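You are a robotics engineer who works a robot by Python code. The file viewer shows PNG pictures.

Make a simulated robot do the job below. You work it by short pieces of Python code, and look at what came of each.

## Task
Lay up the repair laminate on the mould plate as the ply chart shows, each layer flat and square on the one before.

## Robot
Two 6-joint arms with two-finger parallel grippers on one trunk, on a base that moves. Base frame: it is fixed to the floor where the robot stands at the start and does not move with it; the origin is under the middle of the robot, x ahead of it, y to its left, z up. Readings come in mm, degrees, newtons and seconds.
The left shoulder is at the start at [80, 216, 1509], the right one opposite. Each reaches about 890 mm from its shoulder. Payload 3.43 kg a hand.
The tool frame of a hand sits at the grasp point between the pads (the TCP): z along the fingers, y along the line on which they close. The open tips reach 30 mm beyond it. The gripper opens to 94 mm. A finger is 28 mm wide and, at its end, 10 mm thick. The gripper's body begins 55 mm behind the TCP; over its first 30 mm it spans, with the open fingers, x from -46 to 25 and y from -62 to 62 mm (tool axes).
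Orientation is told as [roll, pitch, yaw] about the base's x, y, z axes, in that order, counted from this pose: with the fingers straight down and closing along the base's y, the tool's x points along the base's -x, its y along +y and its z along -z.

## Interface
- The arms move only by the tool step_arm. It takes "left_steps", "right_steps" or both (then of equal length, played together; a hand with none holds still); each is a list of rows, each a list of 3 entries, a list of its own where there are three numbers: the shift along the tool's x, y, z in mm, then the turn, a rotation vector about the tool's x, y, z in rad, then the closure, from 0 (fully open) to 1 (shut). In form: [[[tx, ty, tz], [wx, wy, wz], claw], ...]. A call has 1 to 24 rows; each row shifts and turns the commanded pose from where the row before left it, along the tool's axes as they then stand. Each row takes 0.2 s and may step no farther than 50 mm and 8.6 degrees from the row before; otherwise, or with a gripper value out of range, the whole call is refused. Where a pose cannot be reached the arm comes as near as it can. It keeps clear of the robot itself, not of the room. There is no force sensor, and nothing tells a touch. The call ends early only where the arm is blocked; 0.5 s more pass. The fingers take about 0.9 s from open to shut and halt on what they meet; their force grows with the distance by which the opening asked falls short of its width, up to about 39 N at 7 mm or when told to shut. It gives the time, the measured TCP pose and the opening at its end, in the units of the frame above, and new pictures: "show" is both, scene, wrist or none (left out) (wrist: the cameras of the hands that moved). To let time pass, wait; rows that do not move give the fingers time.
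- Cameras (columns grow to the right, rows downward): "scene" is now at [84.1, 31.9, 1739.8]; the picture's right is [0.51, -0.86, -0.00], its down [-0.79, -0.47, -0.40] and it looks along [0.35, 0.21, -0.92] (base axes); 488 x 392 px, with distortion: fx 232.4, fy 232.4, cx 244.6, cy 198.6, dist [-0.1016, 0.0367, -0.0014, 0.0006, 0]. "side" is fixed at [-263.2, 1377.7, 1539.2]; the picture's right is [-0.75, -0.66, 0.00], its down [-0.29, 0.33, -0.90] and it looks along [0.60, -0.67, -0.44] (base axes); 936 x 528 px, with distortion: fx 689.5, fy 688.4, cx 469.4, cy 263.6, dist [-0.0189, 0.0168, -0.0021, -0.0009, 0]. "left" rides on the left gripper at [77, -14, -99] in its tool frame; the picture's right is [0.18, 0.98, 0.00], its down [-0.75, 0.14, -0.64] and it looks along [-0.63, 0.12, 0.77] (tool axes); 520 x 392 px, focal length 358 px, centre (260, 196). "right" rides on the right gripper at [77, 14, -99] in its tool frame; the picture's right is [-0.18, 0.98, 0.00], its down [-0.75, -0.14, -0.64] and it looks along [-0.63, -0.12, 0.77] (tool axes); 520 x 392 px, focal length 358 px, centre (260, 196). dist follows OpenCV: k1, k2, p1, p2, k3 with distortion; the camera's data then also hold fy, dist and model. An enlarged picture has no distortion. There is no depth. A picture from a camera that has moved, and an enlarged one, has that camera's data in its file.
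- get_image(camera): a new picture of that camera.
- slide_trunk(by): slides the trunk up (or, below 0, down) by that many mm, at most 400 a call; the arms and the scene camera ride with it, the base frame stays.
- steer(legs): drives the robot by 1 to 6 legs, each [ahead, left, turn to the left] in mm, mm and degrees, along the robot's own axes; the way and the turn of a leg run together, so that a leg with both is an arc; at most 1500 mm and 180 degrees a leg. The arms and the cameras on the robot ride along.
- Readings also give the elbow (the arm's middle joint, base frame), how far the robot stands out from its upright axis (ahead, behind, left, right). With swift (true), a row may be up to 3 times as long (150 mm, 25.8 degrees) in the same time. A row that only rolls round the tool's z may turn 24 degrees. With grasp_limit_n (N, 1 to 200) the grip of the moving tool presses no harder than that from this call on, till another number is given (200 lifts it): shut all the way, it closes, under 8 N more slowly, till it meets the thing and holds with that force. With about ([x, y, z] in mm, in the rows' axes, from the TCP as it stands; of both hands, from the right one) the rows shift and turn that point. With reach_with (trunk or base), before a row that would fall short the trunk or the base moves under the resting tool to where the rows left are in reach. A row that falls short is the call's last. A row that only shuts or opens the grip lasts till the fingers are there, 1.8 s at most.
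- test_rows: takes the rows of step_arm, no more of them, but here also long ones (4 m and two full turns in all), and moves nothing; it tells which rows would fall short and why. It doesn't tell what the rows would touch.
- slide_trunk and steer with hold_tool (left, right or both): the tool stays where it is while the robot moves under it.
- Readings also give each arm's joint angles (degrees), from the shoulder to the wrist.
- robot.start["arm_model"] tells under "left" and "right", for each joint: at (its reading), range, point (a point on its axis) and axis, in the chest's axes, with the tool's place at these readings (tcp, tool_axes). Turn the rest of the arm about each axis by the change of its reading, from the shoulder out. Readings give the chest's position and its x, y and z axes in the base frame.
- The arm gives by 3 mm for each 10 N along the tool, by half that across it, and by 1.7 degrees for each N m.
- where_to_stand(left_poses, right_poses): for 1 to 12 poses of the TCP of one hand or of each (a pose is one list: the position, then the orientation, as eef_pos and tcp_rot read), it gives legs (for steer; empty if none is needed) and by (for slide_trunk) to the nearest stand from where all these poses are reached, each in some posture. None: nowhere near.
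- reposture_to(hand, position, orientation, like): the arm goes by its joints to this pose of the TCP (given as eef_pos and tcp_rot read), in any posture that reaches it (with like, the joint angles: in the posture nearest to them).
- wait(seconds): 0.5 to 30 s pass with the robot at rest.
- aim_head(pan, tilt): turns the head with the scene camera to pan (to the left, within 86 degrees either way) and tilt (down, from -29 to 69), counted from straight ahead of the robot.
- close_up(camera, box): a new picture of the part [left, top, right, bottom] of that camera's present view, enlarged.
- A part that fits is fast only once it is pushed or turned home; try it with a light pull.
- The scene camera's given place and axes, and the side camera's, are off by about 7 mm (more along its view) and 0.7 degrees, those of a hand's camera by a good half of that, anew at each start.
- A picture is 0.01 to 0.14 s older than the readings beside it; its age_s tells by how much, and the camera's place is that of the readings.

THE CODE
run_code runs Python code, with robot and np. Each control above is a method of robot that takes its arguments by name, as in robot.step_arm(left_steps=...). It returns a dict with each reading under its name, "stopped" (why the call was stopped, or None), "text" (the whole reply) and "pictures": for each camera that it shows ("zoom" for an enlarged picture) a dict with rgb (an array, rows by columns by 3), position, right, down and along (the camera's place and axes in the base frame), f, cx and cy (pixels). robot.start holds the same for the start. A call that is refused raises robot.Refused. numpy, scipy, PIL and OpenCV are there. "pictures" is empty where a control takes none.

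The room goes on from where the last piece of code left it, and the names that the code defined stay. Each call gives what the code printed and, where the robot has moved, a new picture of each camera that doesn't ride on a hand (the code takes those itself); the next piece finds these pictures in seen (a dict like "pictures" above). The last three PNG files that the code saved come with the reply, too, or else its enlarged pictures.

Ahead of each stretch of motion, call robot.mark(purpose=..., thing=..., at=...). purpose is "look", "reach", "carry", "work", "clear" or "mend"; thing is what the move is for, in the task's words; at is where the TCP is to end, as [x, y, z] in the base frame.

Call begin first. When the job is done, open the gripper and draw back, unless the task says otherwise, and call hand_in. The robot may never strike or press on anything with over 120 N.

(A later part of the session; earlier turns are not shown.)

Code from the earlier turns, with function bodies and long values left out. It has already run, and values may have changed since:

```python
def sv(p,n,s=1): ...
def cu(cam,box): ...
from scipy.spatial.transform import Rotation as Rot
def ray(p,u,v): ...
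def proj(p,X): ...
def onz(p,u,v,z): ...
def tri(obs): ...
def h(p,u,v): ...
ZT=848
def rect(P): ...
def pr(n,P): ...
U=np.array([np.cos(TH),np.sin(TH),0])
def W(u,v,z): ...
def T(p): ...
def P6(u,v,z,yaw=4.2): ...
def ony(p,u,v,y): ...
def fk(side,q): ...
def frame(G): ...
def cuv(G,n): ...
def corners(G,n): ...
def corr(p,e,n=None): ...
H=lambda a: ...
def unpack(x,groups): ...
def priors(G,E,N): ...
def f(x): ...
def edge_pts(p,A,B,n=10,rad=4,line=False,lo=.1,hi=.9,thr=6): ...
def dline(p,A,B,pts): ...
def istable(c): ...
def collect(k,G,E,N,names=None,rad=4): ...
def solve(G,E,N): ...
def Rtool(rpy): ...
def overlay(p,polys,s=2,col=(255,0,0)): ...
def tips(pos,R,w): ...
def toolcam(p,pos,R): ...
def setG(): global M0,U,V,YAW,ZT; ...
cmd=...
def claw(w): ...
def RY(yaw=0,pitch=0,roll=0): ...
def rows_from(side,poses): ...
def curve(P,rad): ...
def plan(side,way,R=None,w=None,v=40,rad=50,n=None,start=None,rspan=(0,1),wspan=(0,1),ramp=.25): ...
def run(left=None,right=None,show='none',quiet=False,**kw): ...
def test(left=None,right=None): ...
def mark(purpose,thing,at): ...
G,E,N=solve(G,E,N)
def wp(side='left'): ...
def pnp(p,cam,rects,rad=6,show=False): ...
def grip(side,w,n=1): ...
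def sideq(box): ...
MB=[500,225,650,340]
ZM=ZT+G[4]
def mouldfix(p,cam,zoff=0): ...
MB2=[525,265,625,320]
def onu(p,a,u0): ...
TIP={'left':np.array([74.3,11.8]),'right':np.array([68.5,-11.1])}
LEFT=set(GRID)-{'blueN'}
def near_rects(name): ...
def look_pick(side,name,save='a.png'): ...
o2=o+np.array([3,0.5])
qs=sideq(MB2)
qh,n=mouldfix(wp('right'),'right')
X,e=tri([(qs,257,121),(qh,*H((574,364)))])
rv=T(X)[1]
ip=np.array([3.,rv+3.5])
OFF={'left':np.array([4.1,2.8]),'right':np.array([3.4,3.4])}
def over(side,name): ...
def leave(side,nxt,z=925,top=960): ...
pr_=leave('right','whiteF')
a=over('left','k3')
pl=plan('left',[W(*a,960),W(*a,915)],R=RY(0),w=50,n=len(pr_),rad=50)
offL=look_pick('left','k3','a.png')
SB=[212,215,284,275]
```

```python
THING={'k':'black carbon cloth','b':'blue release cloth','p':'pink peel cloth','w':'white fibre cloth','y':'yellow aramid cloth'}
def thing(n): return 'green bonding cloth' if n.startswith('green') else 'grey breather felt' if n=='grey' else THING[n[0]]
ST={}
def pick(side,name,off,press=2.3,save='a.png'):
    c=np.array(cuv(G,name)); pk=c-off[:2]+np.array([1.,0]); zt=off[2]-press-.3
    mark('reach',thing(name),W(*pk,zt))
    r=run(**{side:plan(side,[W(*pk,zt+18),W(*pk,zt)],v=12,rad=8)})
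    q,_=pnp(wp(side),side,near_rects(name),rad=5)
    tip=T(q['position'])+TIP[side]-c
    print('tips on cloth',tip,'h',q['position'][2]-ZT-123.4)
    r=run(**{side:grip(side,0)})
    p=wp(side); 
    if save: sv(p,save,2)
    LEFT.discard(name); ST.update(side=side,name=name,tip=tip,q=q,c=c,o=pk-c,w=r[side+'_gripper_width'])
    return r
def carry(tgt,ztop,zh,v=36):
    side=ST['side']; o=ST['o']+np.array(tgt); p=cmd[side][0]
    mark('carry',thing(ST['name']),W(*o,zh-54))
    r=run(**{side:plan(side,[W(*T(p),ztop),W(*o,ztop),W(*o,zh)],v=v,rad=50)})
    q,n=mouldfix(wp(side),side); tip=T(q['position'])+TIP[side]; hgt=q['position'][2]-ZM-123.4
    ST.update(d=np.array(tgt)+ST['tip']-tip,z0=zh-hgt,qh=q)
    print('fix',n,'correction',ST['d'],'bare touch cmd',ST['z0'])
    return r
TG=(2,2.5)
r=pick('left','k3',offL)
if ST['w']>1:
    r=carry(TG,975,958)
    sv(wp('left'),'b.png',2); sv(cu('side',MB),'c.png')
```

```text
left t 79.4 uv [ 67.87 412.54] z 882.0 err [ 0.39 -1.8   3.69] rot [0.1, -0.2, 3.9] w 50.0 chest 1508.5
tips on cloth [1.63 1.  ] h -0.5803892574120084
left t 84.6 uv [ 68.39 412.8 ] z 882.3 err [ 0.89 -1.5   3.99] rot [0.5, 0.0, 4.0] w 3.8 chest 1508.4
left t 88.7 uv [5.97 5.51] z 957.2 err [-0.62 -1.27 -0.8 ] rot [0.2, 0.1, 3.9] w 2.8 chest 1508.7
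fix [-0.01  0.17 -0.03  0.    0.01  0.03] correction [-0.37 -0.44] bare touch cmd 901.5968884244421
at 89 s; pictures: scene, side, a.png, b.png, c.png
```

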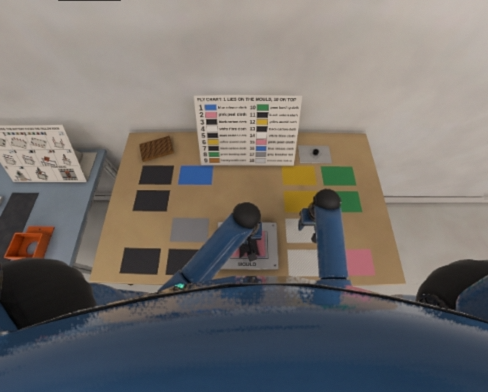

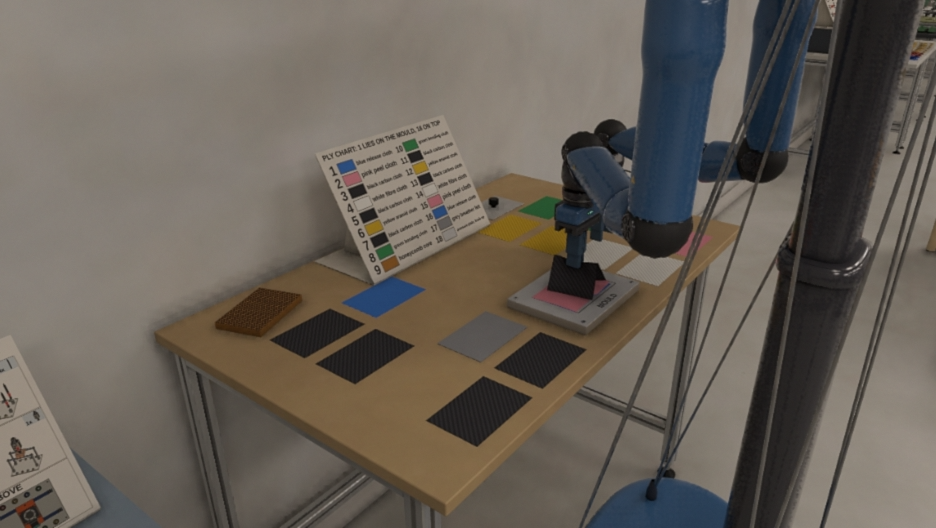

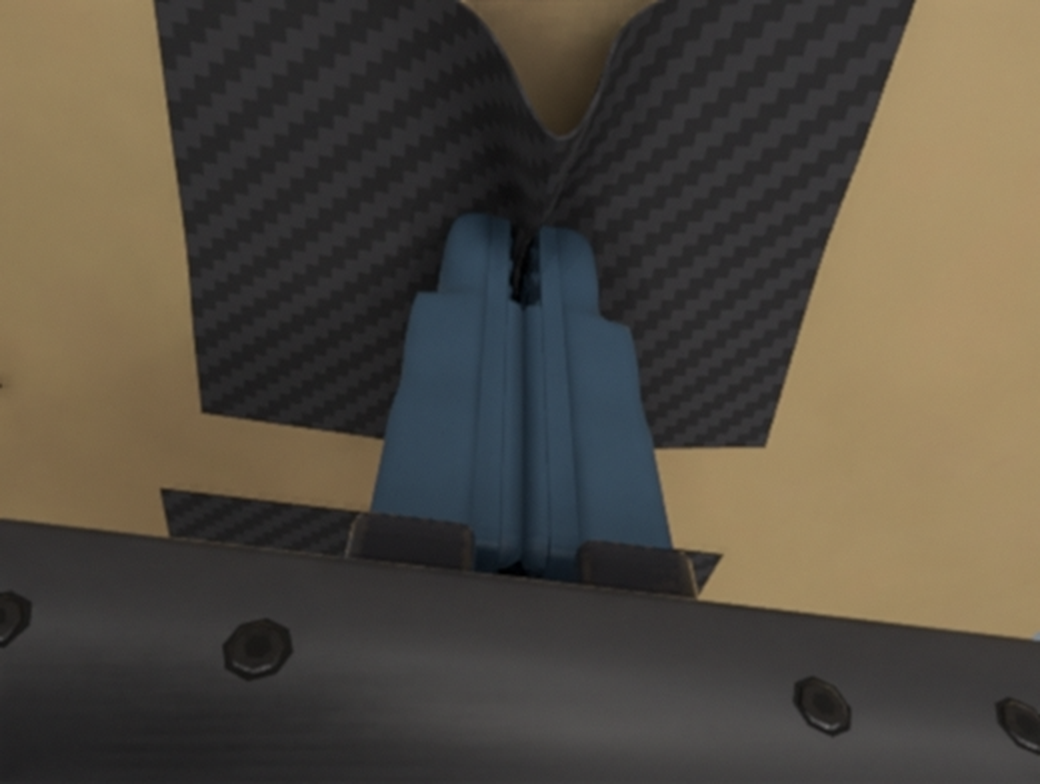

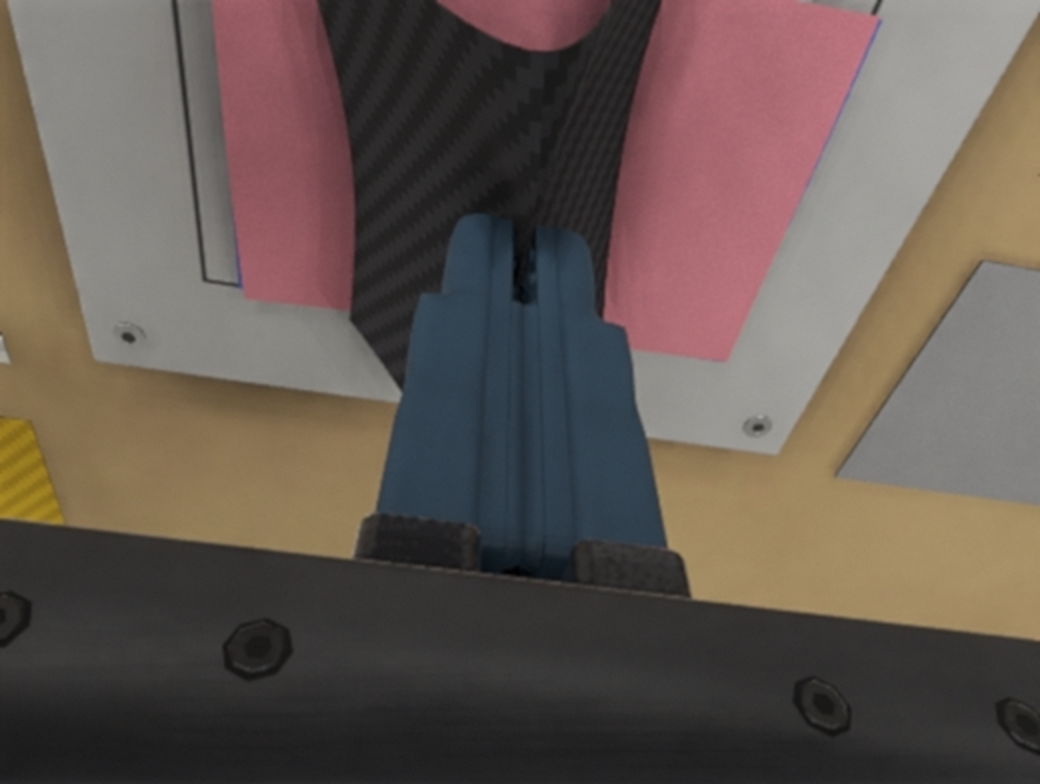

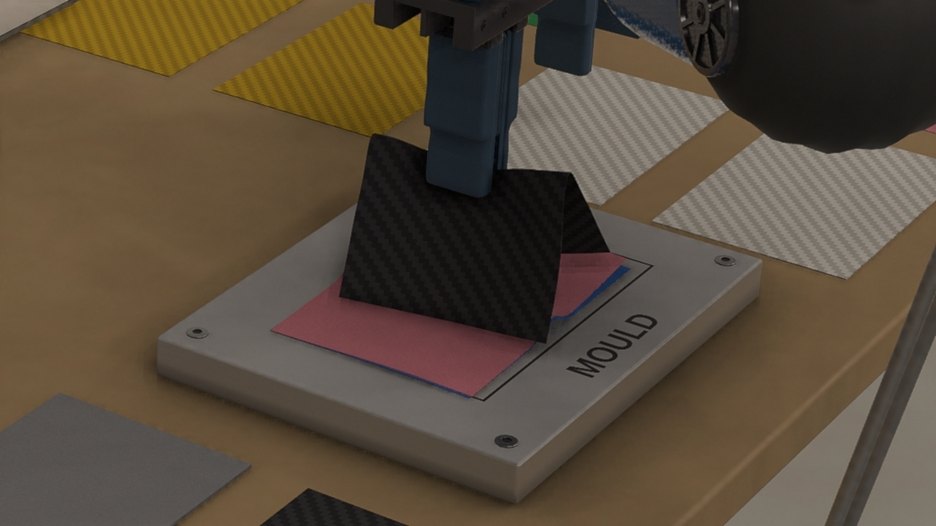

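```python
for nm,a in [('FR',(202,412)),('FL',(766,446)),('R',(157,0)),('Rmid',(185,220)),('L',(914,0)),('Lmid',(823,260))]: print(nm,T(onz(ST['q'],*H(a),ZT+.5))-ST['c'])
qs=sideq(MB); qh=ST['qh']
X,e=tri([(qs,570,173),(qh,*H((545,50)))]); print('ridge near',T(X),X[2]-ZM,e)
for nm,a,u0 in [('NL',(545,343),-48),('FL',(340,297),50),('NR',(610,251),-48),('ridgeF',(374,135),50)]: print(nm,onu(qs,a,u0))
print('FR',onu(qh,H((350,319)),50))
for nm,a in [('pink FL',(725,361)),('pink NL',(880,18)),('pink FR',(244,298)),('blue FR',(238,286))]: print(nm,T(onz(qh,*H(a),ZM+1.5)))
sv(cu('side',[525,248,625,318]),'a.png'); sv(cu('scene',SB),'b.png',2)
```

```text
FR [ 49.61 -62.7 ]
FL [35.26 68.88]
R [-37.14 -61.23]
Rmid [  0.25 -61.14]
L [-58.81  52.41]
Lmid [-14.28  59.28]
ridge near [-44.77   0.15] 74.83513835897315 [0.93 0.93]
NL [-48.    14.83  -1.61]
FL [50.   25.9  -5.68]
NR [-48.   -41.98  20.46]
ridgeF [50.    3.43 66.98]
FR [ 50.   -33.53  14.08]
pink FL [53.16 80.77]
pink NL [-46.12  79.19]
pink FR [ 57.45 -66.28]
blue FR [ 53.56 -67.75]
at 89 s; pictures: a.png, b.png
```

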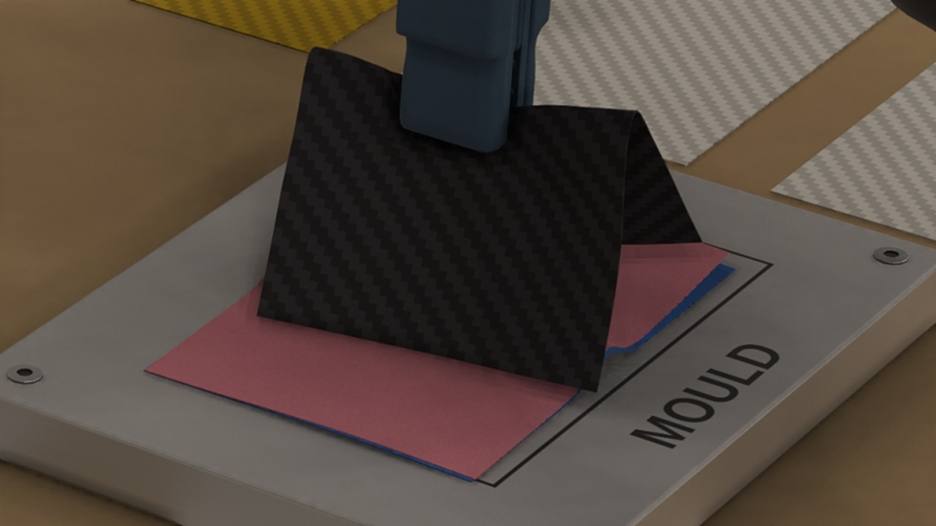

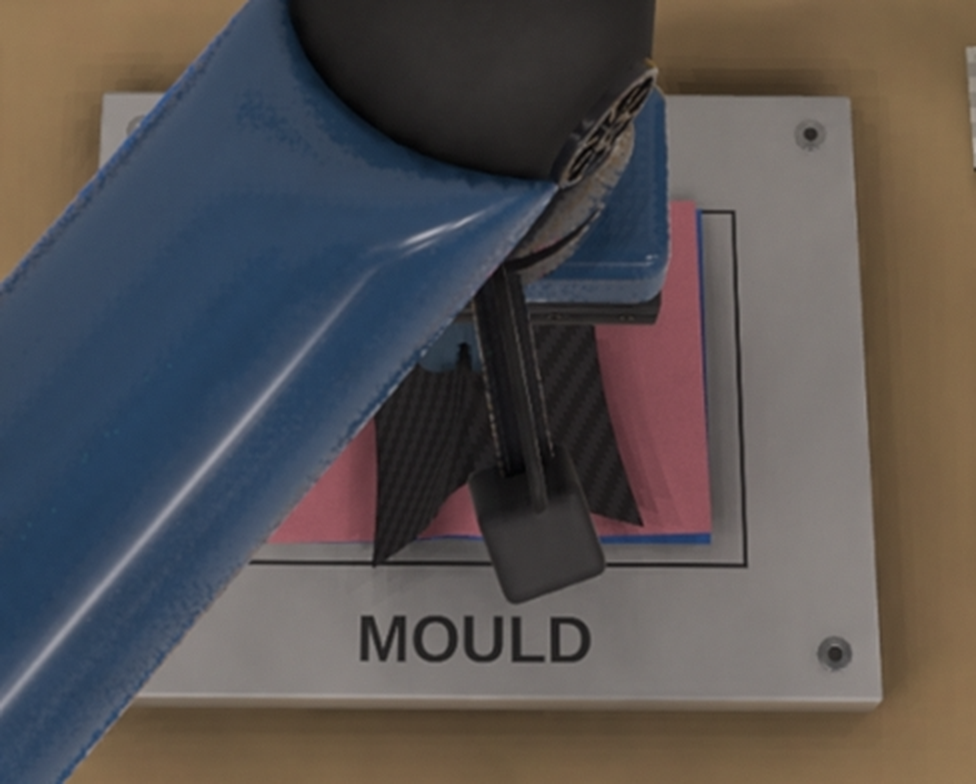

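```python
def sceneq(box):
    z=cu('scene',box); q,n=mouldfix(z,'scene'); return q
qc=corr(cu('scene',SB),E['scene'],N['sc1']); q3=sideq([525,248,625,318])
print('screws scene',[T(onz(qc,*H(a),ZM+.5)) for a in [(810,134),(835,654)]],'side',T(onz(q3,890,255,ZM+.5)))
for nm,a,b in [('NL',(597,391),(374,568)),('NR',(703,243),(643,526))]:
    X,e=tri([(q3,*a),(qc,*H(b))]); print(nm,T(X),X[2]-ZM,e)
def onh(p,a,h): return T(onz(p,*a,ZM+h))
for hh in (1,4,8,12): print(hh,'FL',onh(q3,(257,316),hh))
print('ridgeF', [onu(q3,(316,47),u0) for u0 in (46,50,54)])
```

```text
screws scene [array([  76.85, -102.53]), array([ -77.6 , -102.62])] side [ -77.15 -101.53]
NL [-55.4   28.28] 6.683862924924483 [0.29 0.29]
NR [-45.37 -48.08] 16.27938596786339 [0.11 0.11]
1 FL [43.87 37.33]
4 FL [40.99 42.23]
8 FL [37.15 48.76]
12 FL [33.31 55.29]
ridgeF [array([46.  ,  9.76, 71.26]), array([50.  ,  2.81, 67.55]), array([54.  , -4.14, 63.84])]
at 89 s; pictures: 179_zoom.png, 180_zoom.png
```

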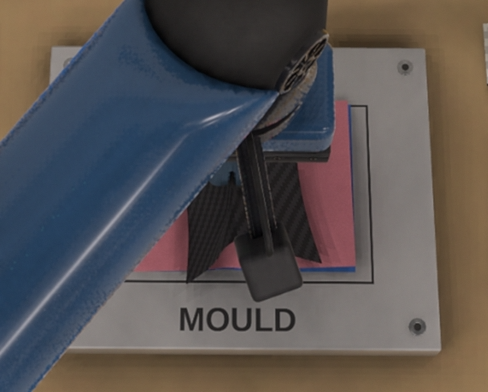

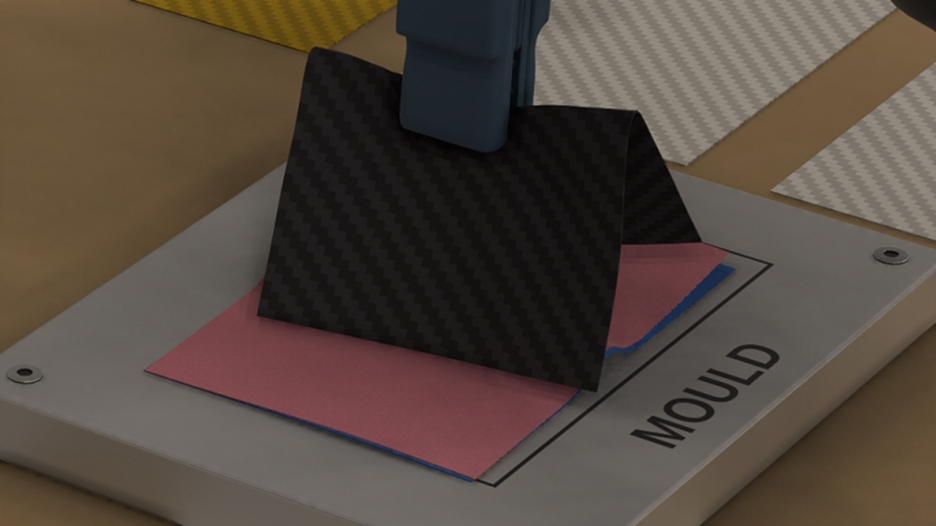

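```python
def RT(yaw=0,roll=0,pitch=0): # roll about the table's u axis, pitch about the hand's closing line
    return Rot.from_rotvec(U*np.radians(roll)).as_matrix()@Rot.from_euler('z',YAW+yaw,degrees=True).as_matrix()@Rot.from_euler('y',pitch,degrees=True).as_matrix()@np.diag([-1.,1,-1])
c0=T(cmd['left'][0])+ST['d']+np.array([1.5,3.0]); print(c0)
pl=plan('left',[W(*c0,963)],R=RT(-5,5),n=3)
pl+=plan('left',[W(*c0,940)],n=5,start=pl[-1])
r=run(left=pl)
sv(wp('left'),'a.png',2); sv(cu('side',[525,248,625,318]),'b.png'); sv(cu('scene',SB),'c.png',2)
```

```text
[7.81 9.29]
left t 90.9 uv [7.59 8.6 ] z 940.1 err [-0.16 -0.7   0.1 ] rot [4.9, 0.2, -0.9] w 2.8 chest 1508.7
at 91 s; pictures: scene, side, a.png, b.png, c.png
```

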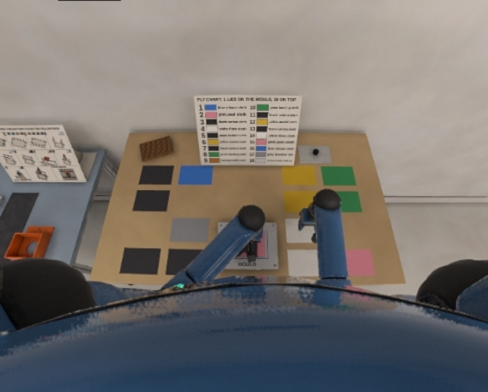

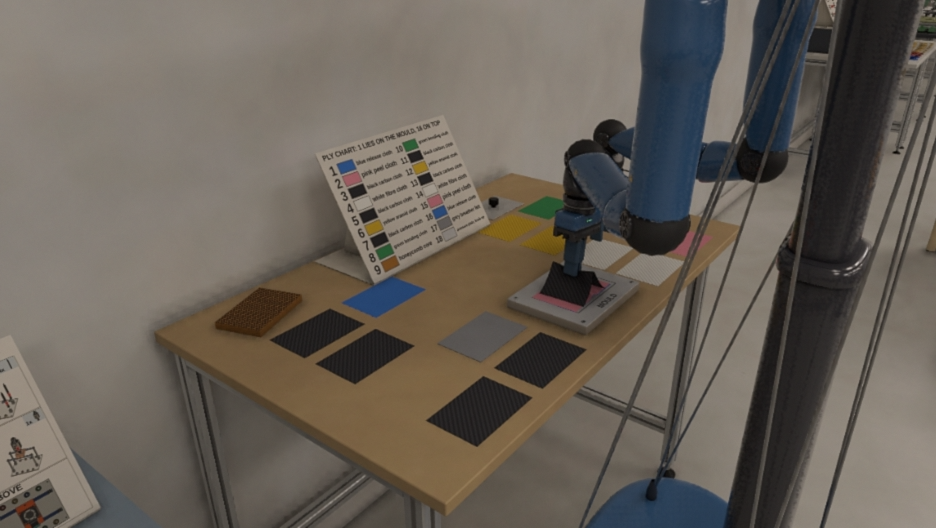

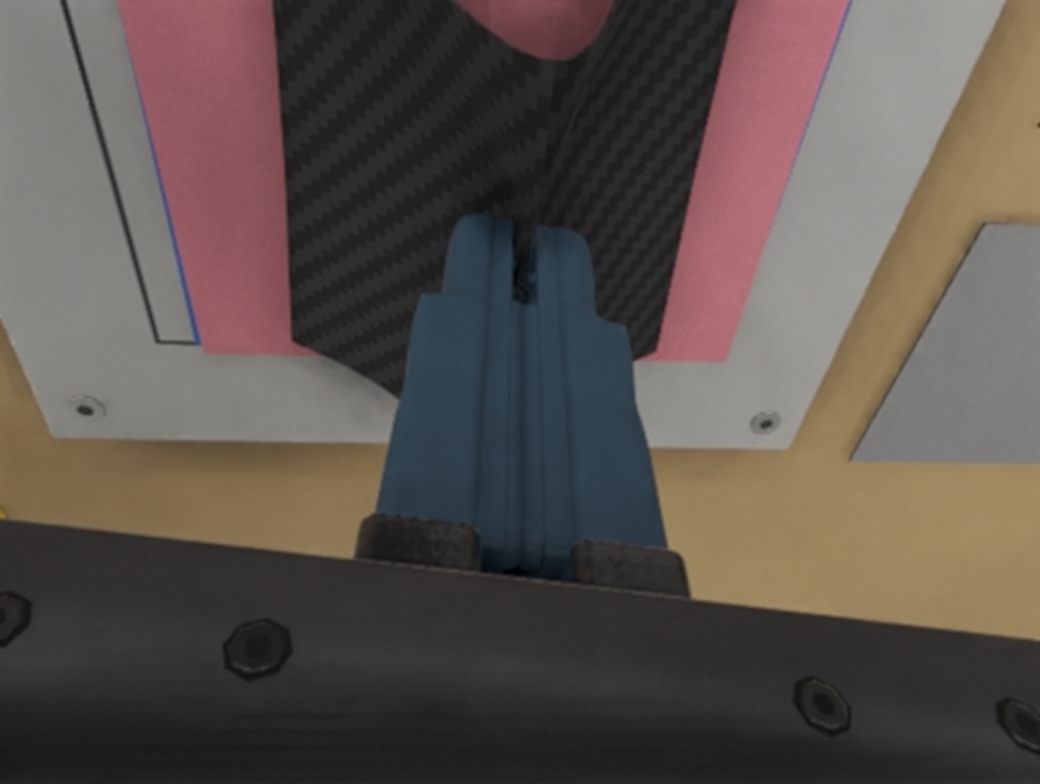

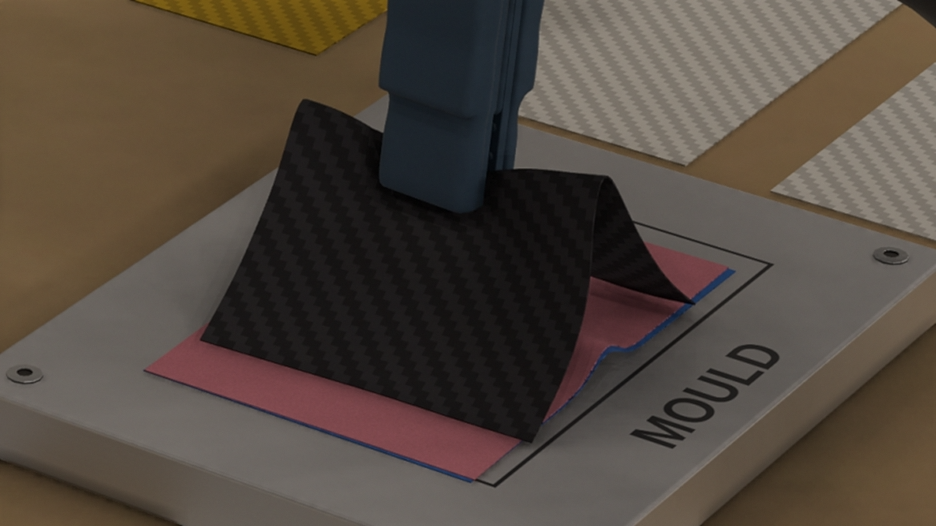

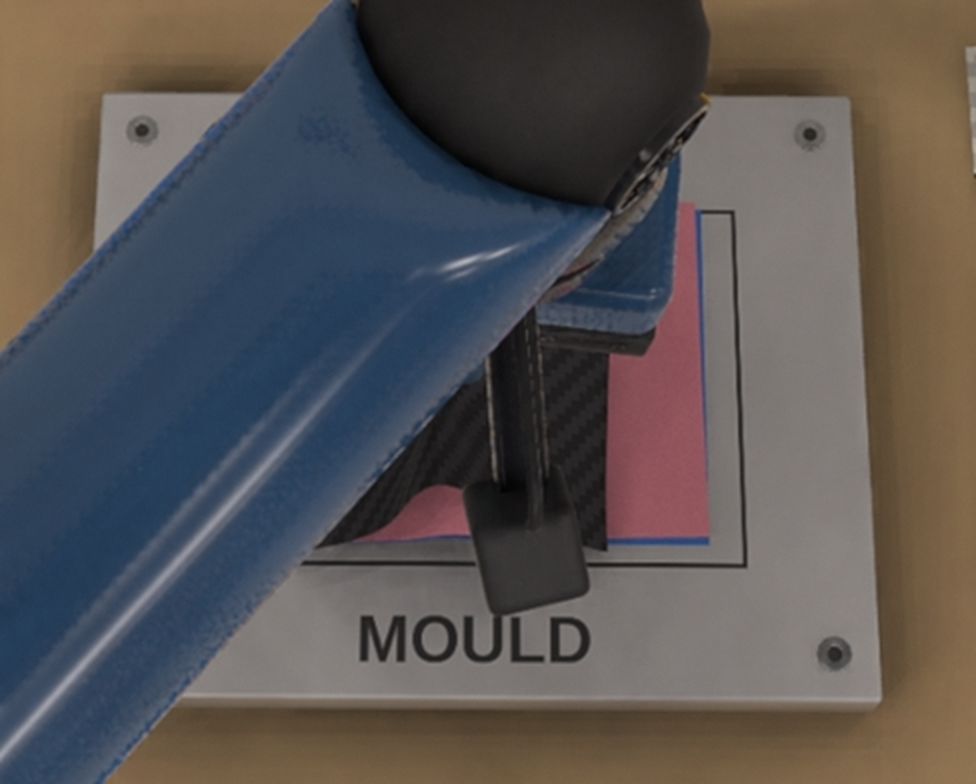

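```python
qh,n=mouldfix(wp('left'),'left')
for nm,a in [('R',(273,0)),('FR',(292,341)),('L',(735,0)),('FL',(658,350))]: print(nm,T(onz(qh,*H(a),ZM+2)))
r=run(left=plan('left',[W(*c0,910)],R=RT(-5,0),v=9))
sv(wp('left'),'a.png',2); sv(cu('side',MB2),'b.png'); sv(cu('scene',SB),'c.png',2)
qh,n=mouldfix(wp('left'),'left')
```

```text
R [-33.49 -37.66]
FR [ 49.29 -42.25]
L [-41.5   54.17]
FL [47.91 58.95]
left t 92.3 uv [7.16 9.63] z 909.7 err [-0.66  0.3  -0.3 ] rot [0.2, 0.0, -0.9] w 2.8 chest 1508.7
at 92 s; pictures: scene, side, a.png, b.png, c.png
```

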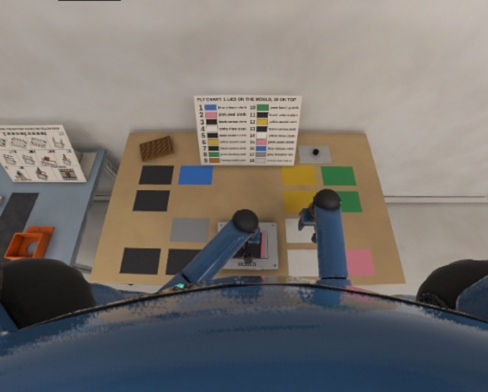

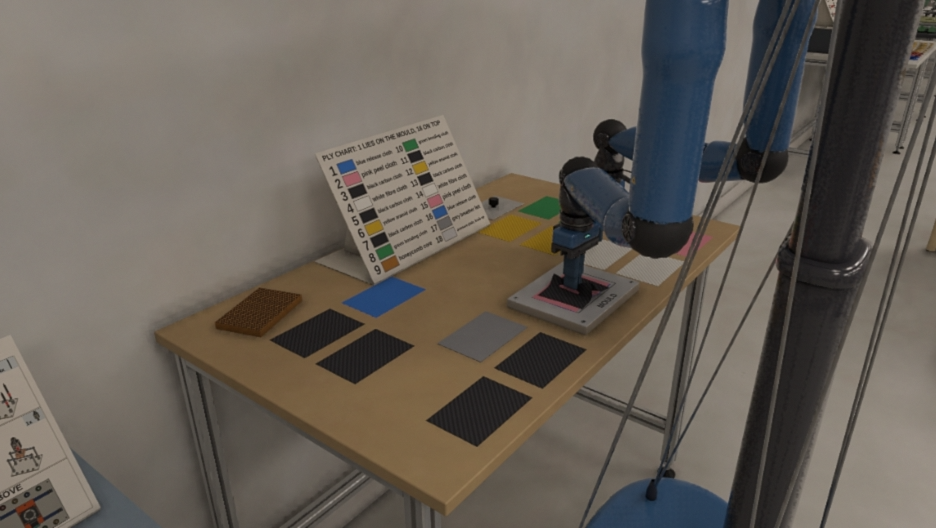

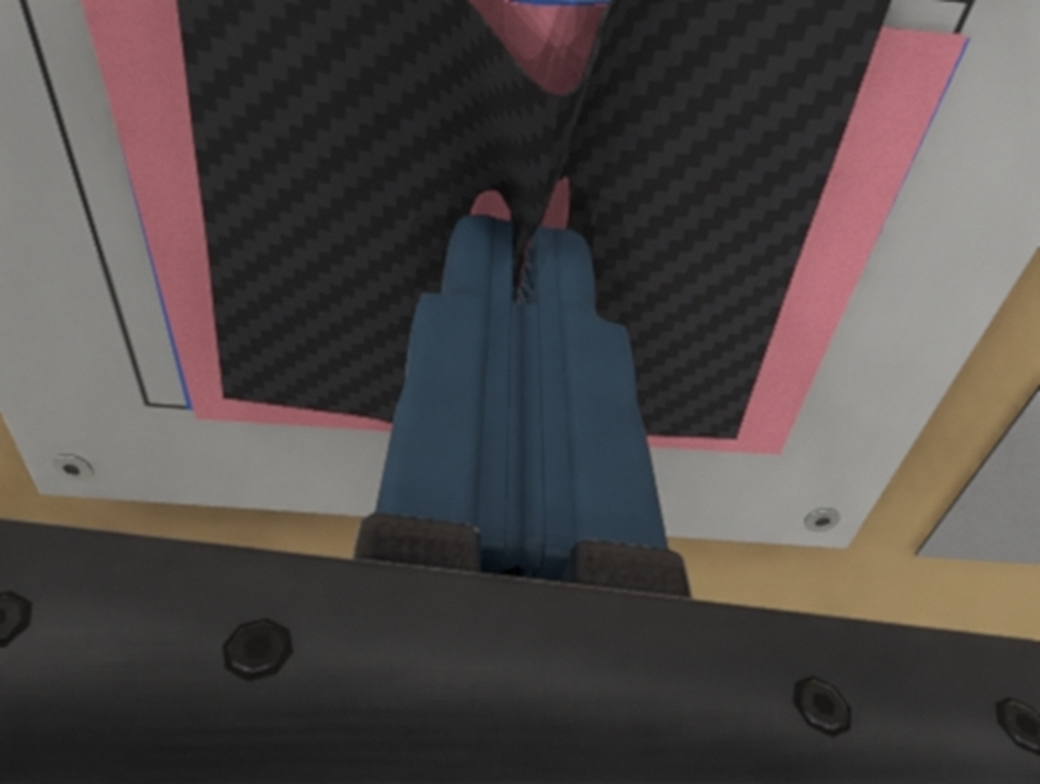

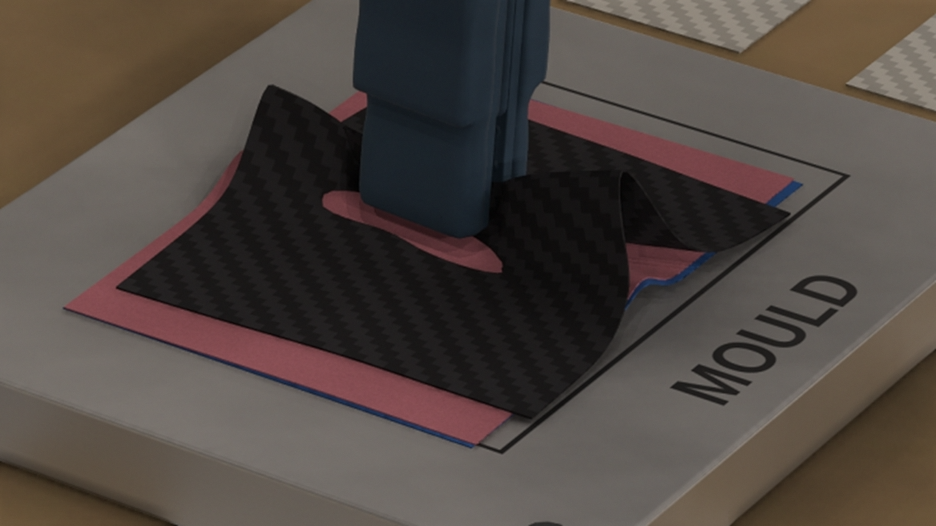

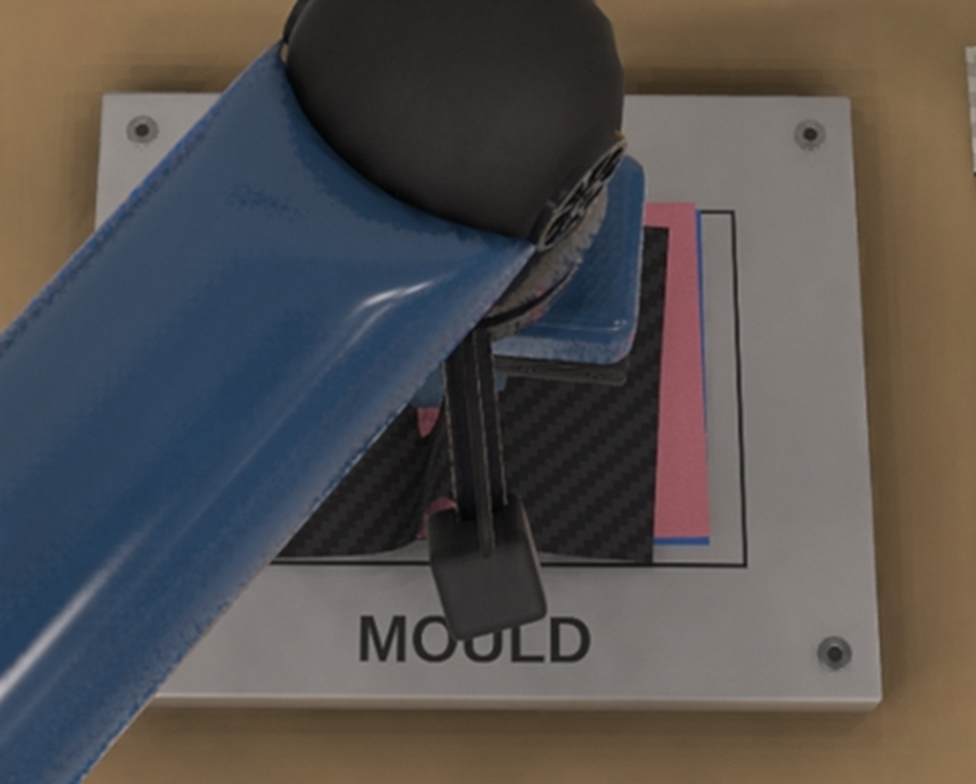

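```python
def hp(q,pts,h=2):
    out={}
    for nm,a in pts.items(): out[nm]=T(onz(q,*H(a),ZM+h)); print(nm,out[nm])
    return out
P=hp(qh,{'R':(179,0),'FR':(223,399),'L':(890,0),'FL':(738,438),'pFR':(196,418),'pFL':(781,453),'pNL':(967,39),'pR':(83,0),'bFR':(188,408)})
qs=sideq(MB2)
for nm,a in [('NL',(529,419)),('FL',(117,288)),('NR',(790,213))]: print('side',nm,onh(qs,a,2))
print('tips',T(qh['position'])+Rot.from_euler('z',-5,degrees=True).apply([*TIP['left'],0])[:2],qh['position'][2]-ZM-123.4)
```

```text
R [-39.72 -51.1 ]
FR [ 47.07 -57.91]
L [-51.83  63.52]
FL [46.29 68.39]
pFR [ 54.08 -65.51]
pFL [50.25 80.84]
pNL [-47.58  78.81]
pR [-38.07 -66.65]
bFR [ 50.93 -66.83]
side NL [-52.33  65.46]
side FL [46.41 68.94]
side NR [-52.75 -50.07]
tips [3.11 7.18] 8.454043957763446
at 92 s; pictures: 193_zoom.png
```

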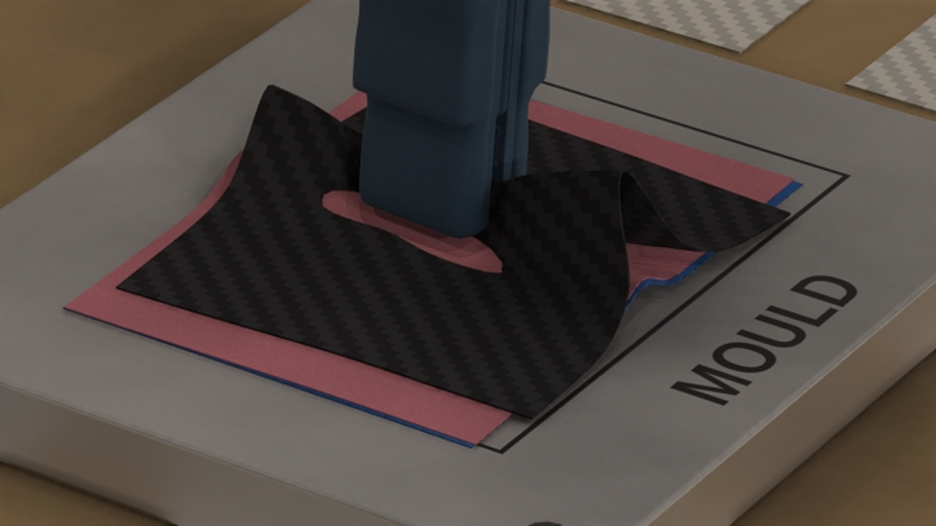

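```python
c1=c0+np.array([2,.3])
r=run(left=plan('left',[W(*c1,906),W(*c1,900.5)],R=RT(-3.6,0),n=3,rad=3,rspan=(0,.5)))
mark('work','black carbon cloth',W(*c1,900.5))
r=run(left=grip('left',34))
sv(wp('left'),'a.png',2); sv(cu('side',MB2),'b.png'); sv(cu('scene',SB),'c.png',2)
qh,n=mouldfix(wp('left'),'left'); print(qh['position'][2]-ZM-123.4)
```

```text
left t 93.3 uv [9.87 9.54] z 900.8 err [ 0.06 -0.04  0.3 ] rot [0.0, 0.0, 0.6] w 2.8 chest 1508.8
left t 94.3 uv [10.05  9.33] z 900.7 err [ 0.26 -0.24  0.2 ] rot [0.0, -0.1, 0.7] w 33.1 chest 1508.7
0.49156866440577573
at 94 s; pictures: scene, side, a.png, b.png, c.png
```

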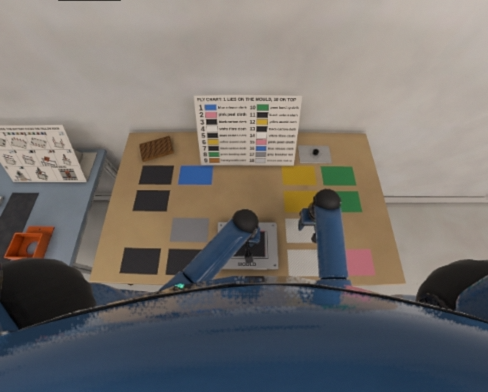

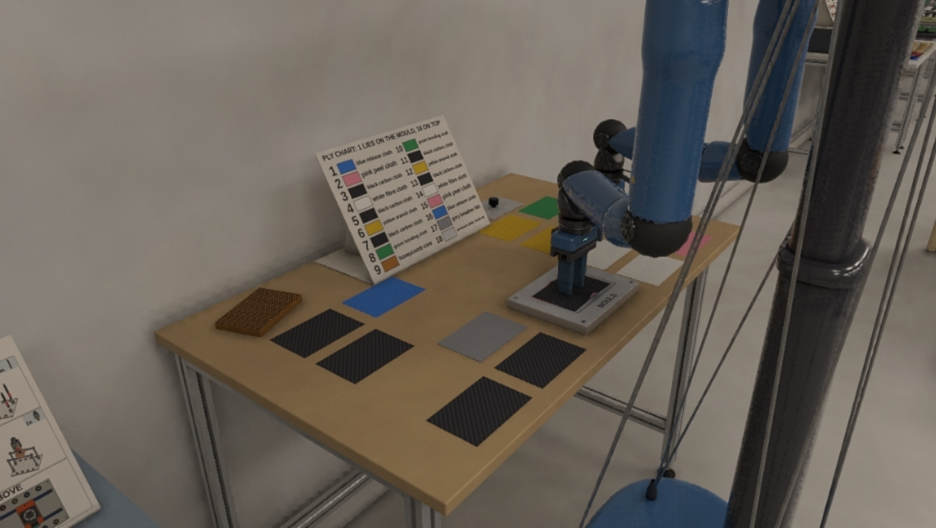

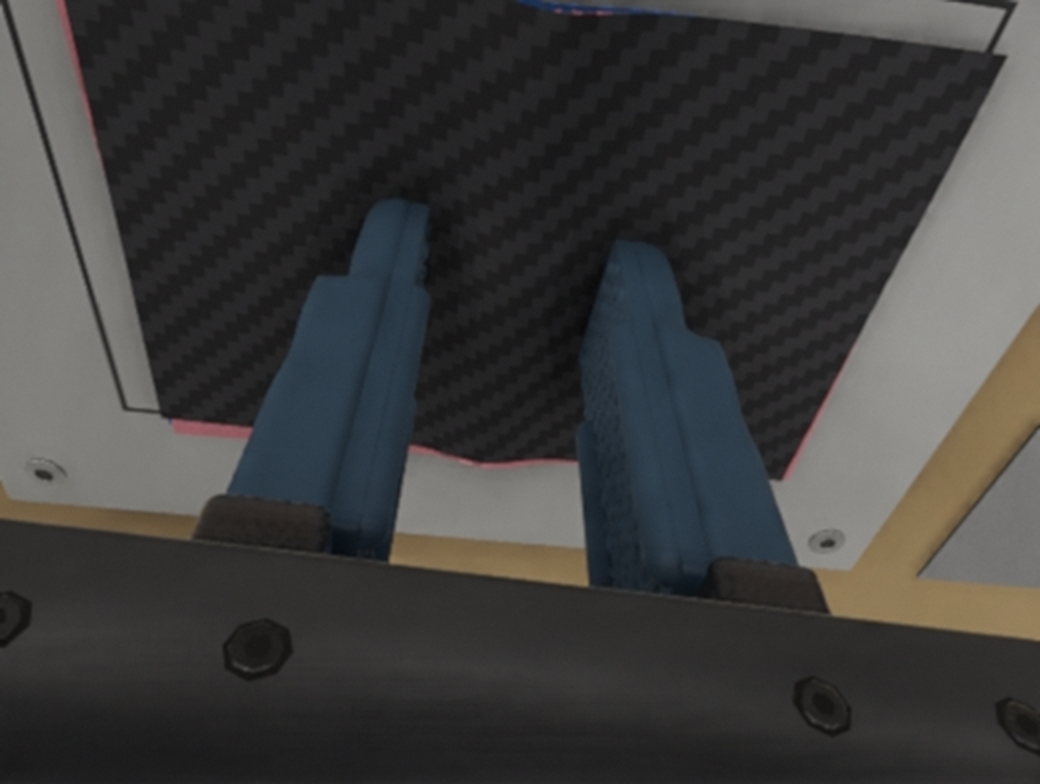

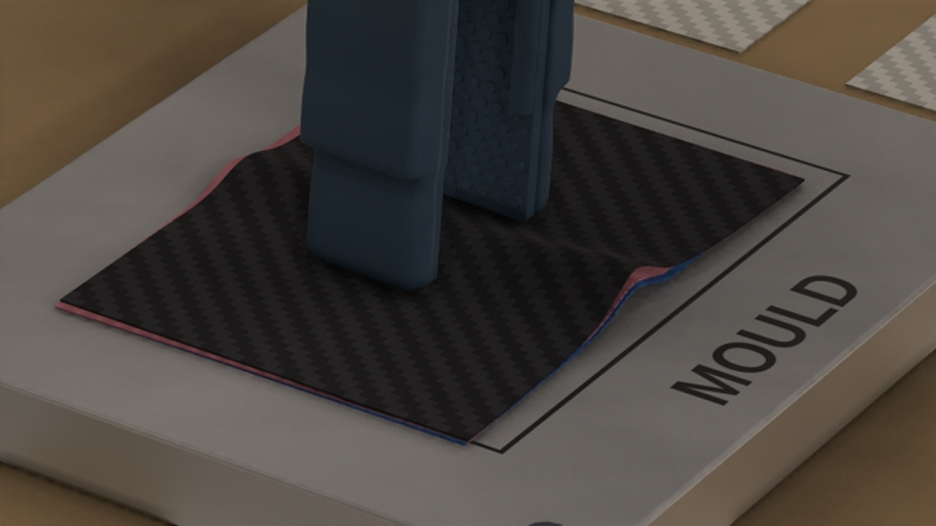

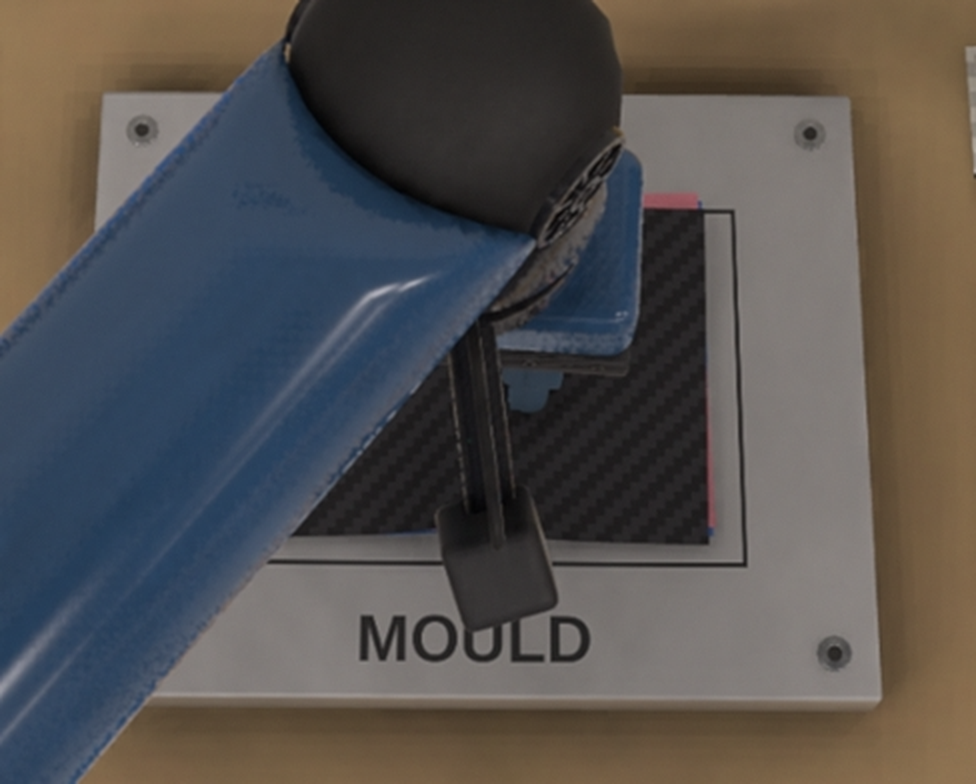

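```python
P=hp(qh,{'R':(75,0),'FR':(163,415),'NL':(1005,57),'FL':(783,479),'pFR':(175,433)})
c2=c1+np.array([-4.5,-7])
mark('work','laminate stack',W(*c2,900))
r=run(left=plan('left',[W(*c2,900)],n=3))
sv(wp('left'),'a.png',2); sv(cu('side',MB2),'b.png')
mark('clear','black carbon cloth',W(*c2,930))
r=run(left=plan('left',[W(*c2,930)],v=16))
sv(cu('side',MB2),'c.png')
```

```text
R [-34.13 -65.59]
FR [ 52.05 -68.26]
NL [-45.24  79.19]
FL [53.29 79.91]
pFR [ 57.53 -66.53]
left t 95.2 uv [5.29 1.55] z 902.5 err [ 0.05 -1.04  2.5 ] rot [0.1, -0.1, 0.7] w 33.2 chest 1508.7
left t 96.3 uv [4.66 2.59] z 930.1 err [-0.65 -0.04  0.1 ] rot [0.0, 0.0, 0.6] w 33.4 chest 1508.7
at 96 s; pictures: scene, side, a.png, b.png, c.png
```

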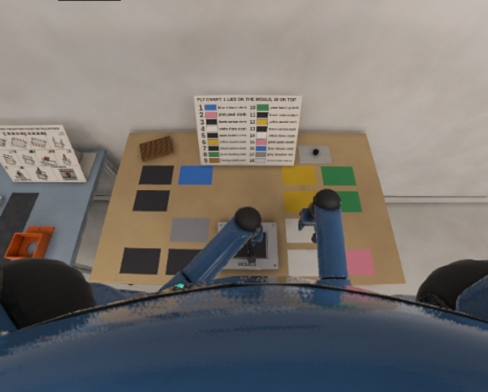

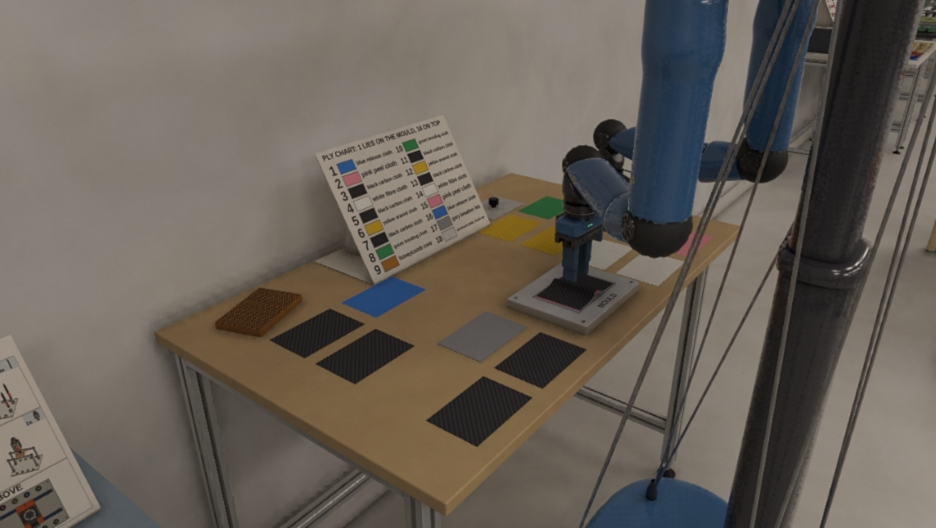

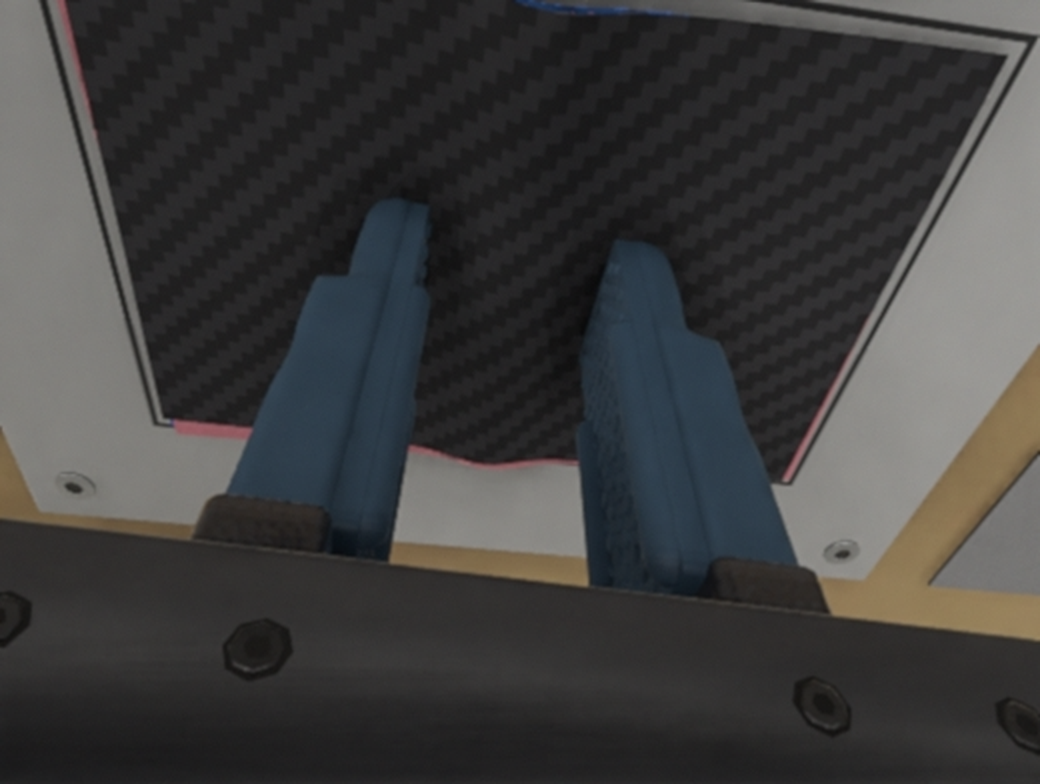

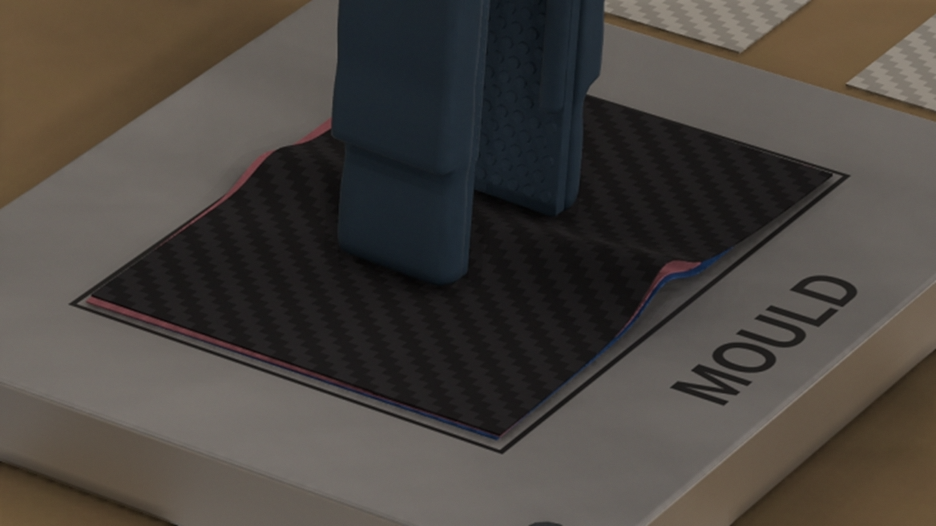

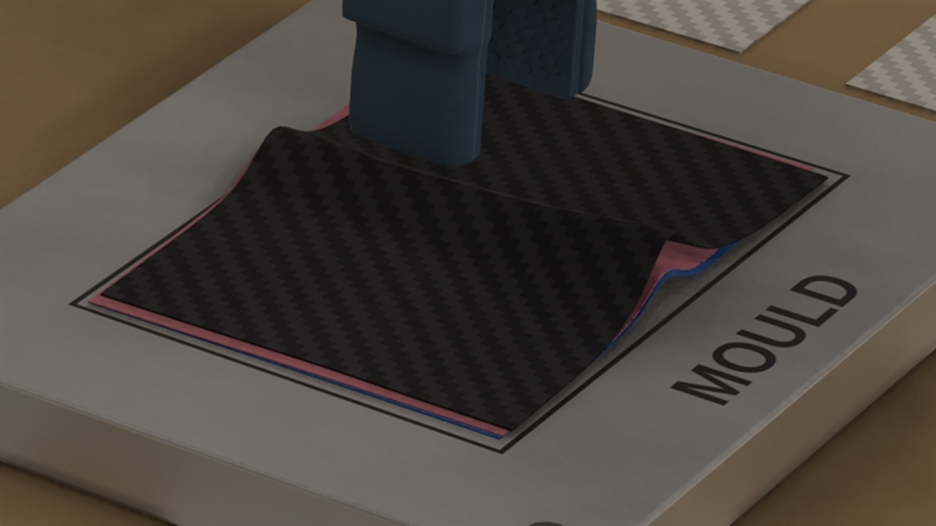

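```python
def iron(side,uv,zp,name,lift=True,save=None):
    sg=-1 if side=='left' else 1
    ip=np.array(uv)+(np.array([1.,-1]) if side=='left' else np.array([1.5,3.5]))
    mark('work',thing(name),W(*ip,zp))
    p=cmd[side][0]
    if lift:
        pl=plan(side,[W(*T(p),zp+22)],n=2,ramp=.01)
        pl+=plan(side,[W(*T(p),zp+40),W(*ip,zp+24)],R=RY(90*sg),w=56,n=12,ramp=.06,wspan=(0,.5),rad=10,start=pl[-1])
    else: pl=plan(side,[W(*ip,zp+24)],R=RY(90*sg),w=56,n=12,ramp=.06,wspan=(0,.5))
    pl+=plan(side,[W(*ip,zp)],v=8,start=pl[-1])
    r=run(**{side:pl})
    if save: sv(cu('side',MB2),save)
    return r
r=iron('left',(0,-1),900.3,'k3',lift=False,save='a.png')
mark('clear','black carbon cloth',W(*over('left','k2'),925))
r=run(left=leave('left','k2'))
offR=look_pick('right','whiteF',None)
sv(cu('side',MB2),'b.png'); sv(cu('scene',SB),'c.png',2)
```

```text
left t 99.8 uv [ 1.83 -3.32] z 903.3 err [ 0.92 -1.26  3.  ] rot [-0.1, 0.1, -86.0] w 56.1 chest 1508.8
left t 103.8 uv [194.82 411.61] z 925.8 err [-0.16 -1.34  0.8 ] rot [0.0, -0.2, 4.1] w 50.1 chest 1508.7
pnp [ 0.67 -0.18 -0.19  0.01 -0.01  0.  ] tips-cloth [-1.35  0.02] height 43.1 tip-cmd, touch cmd z [ -4.75  -3.38 881.94]
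at 104 s; pictures: scene, side, a.png, b.png, c.png
```

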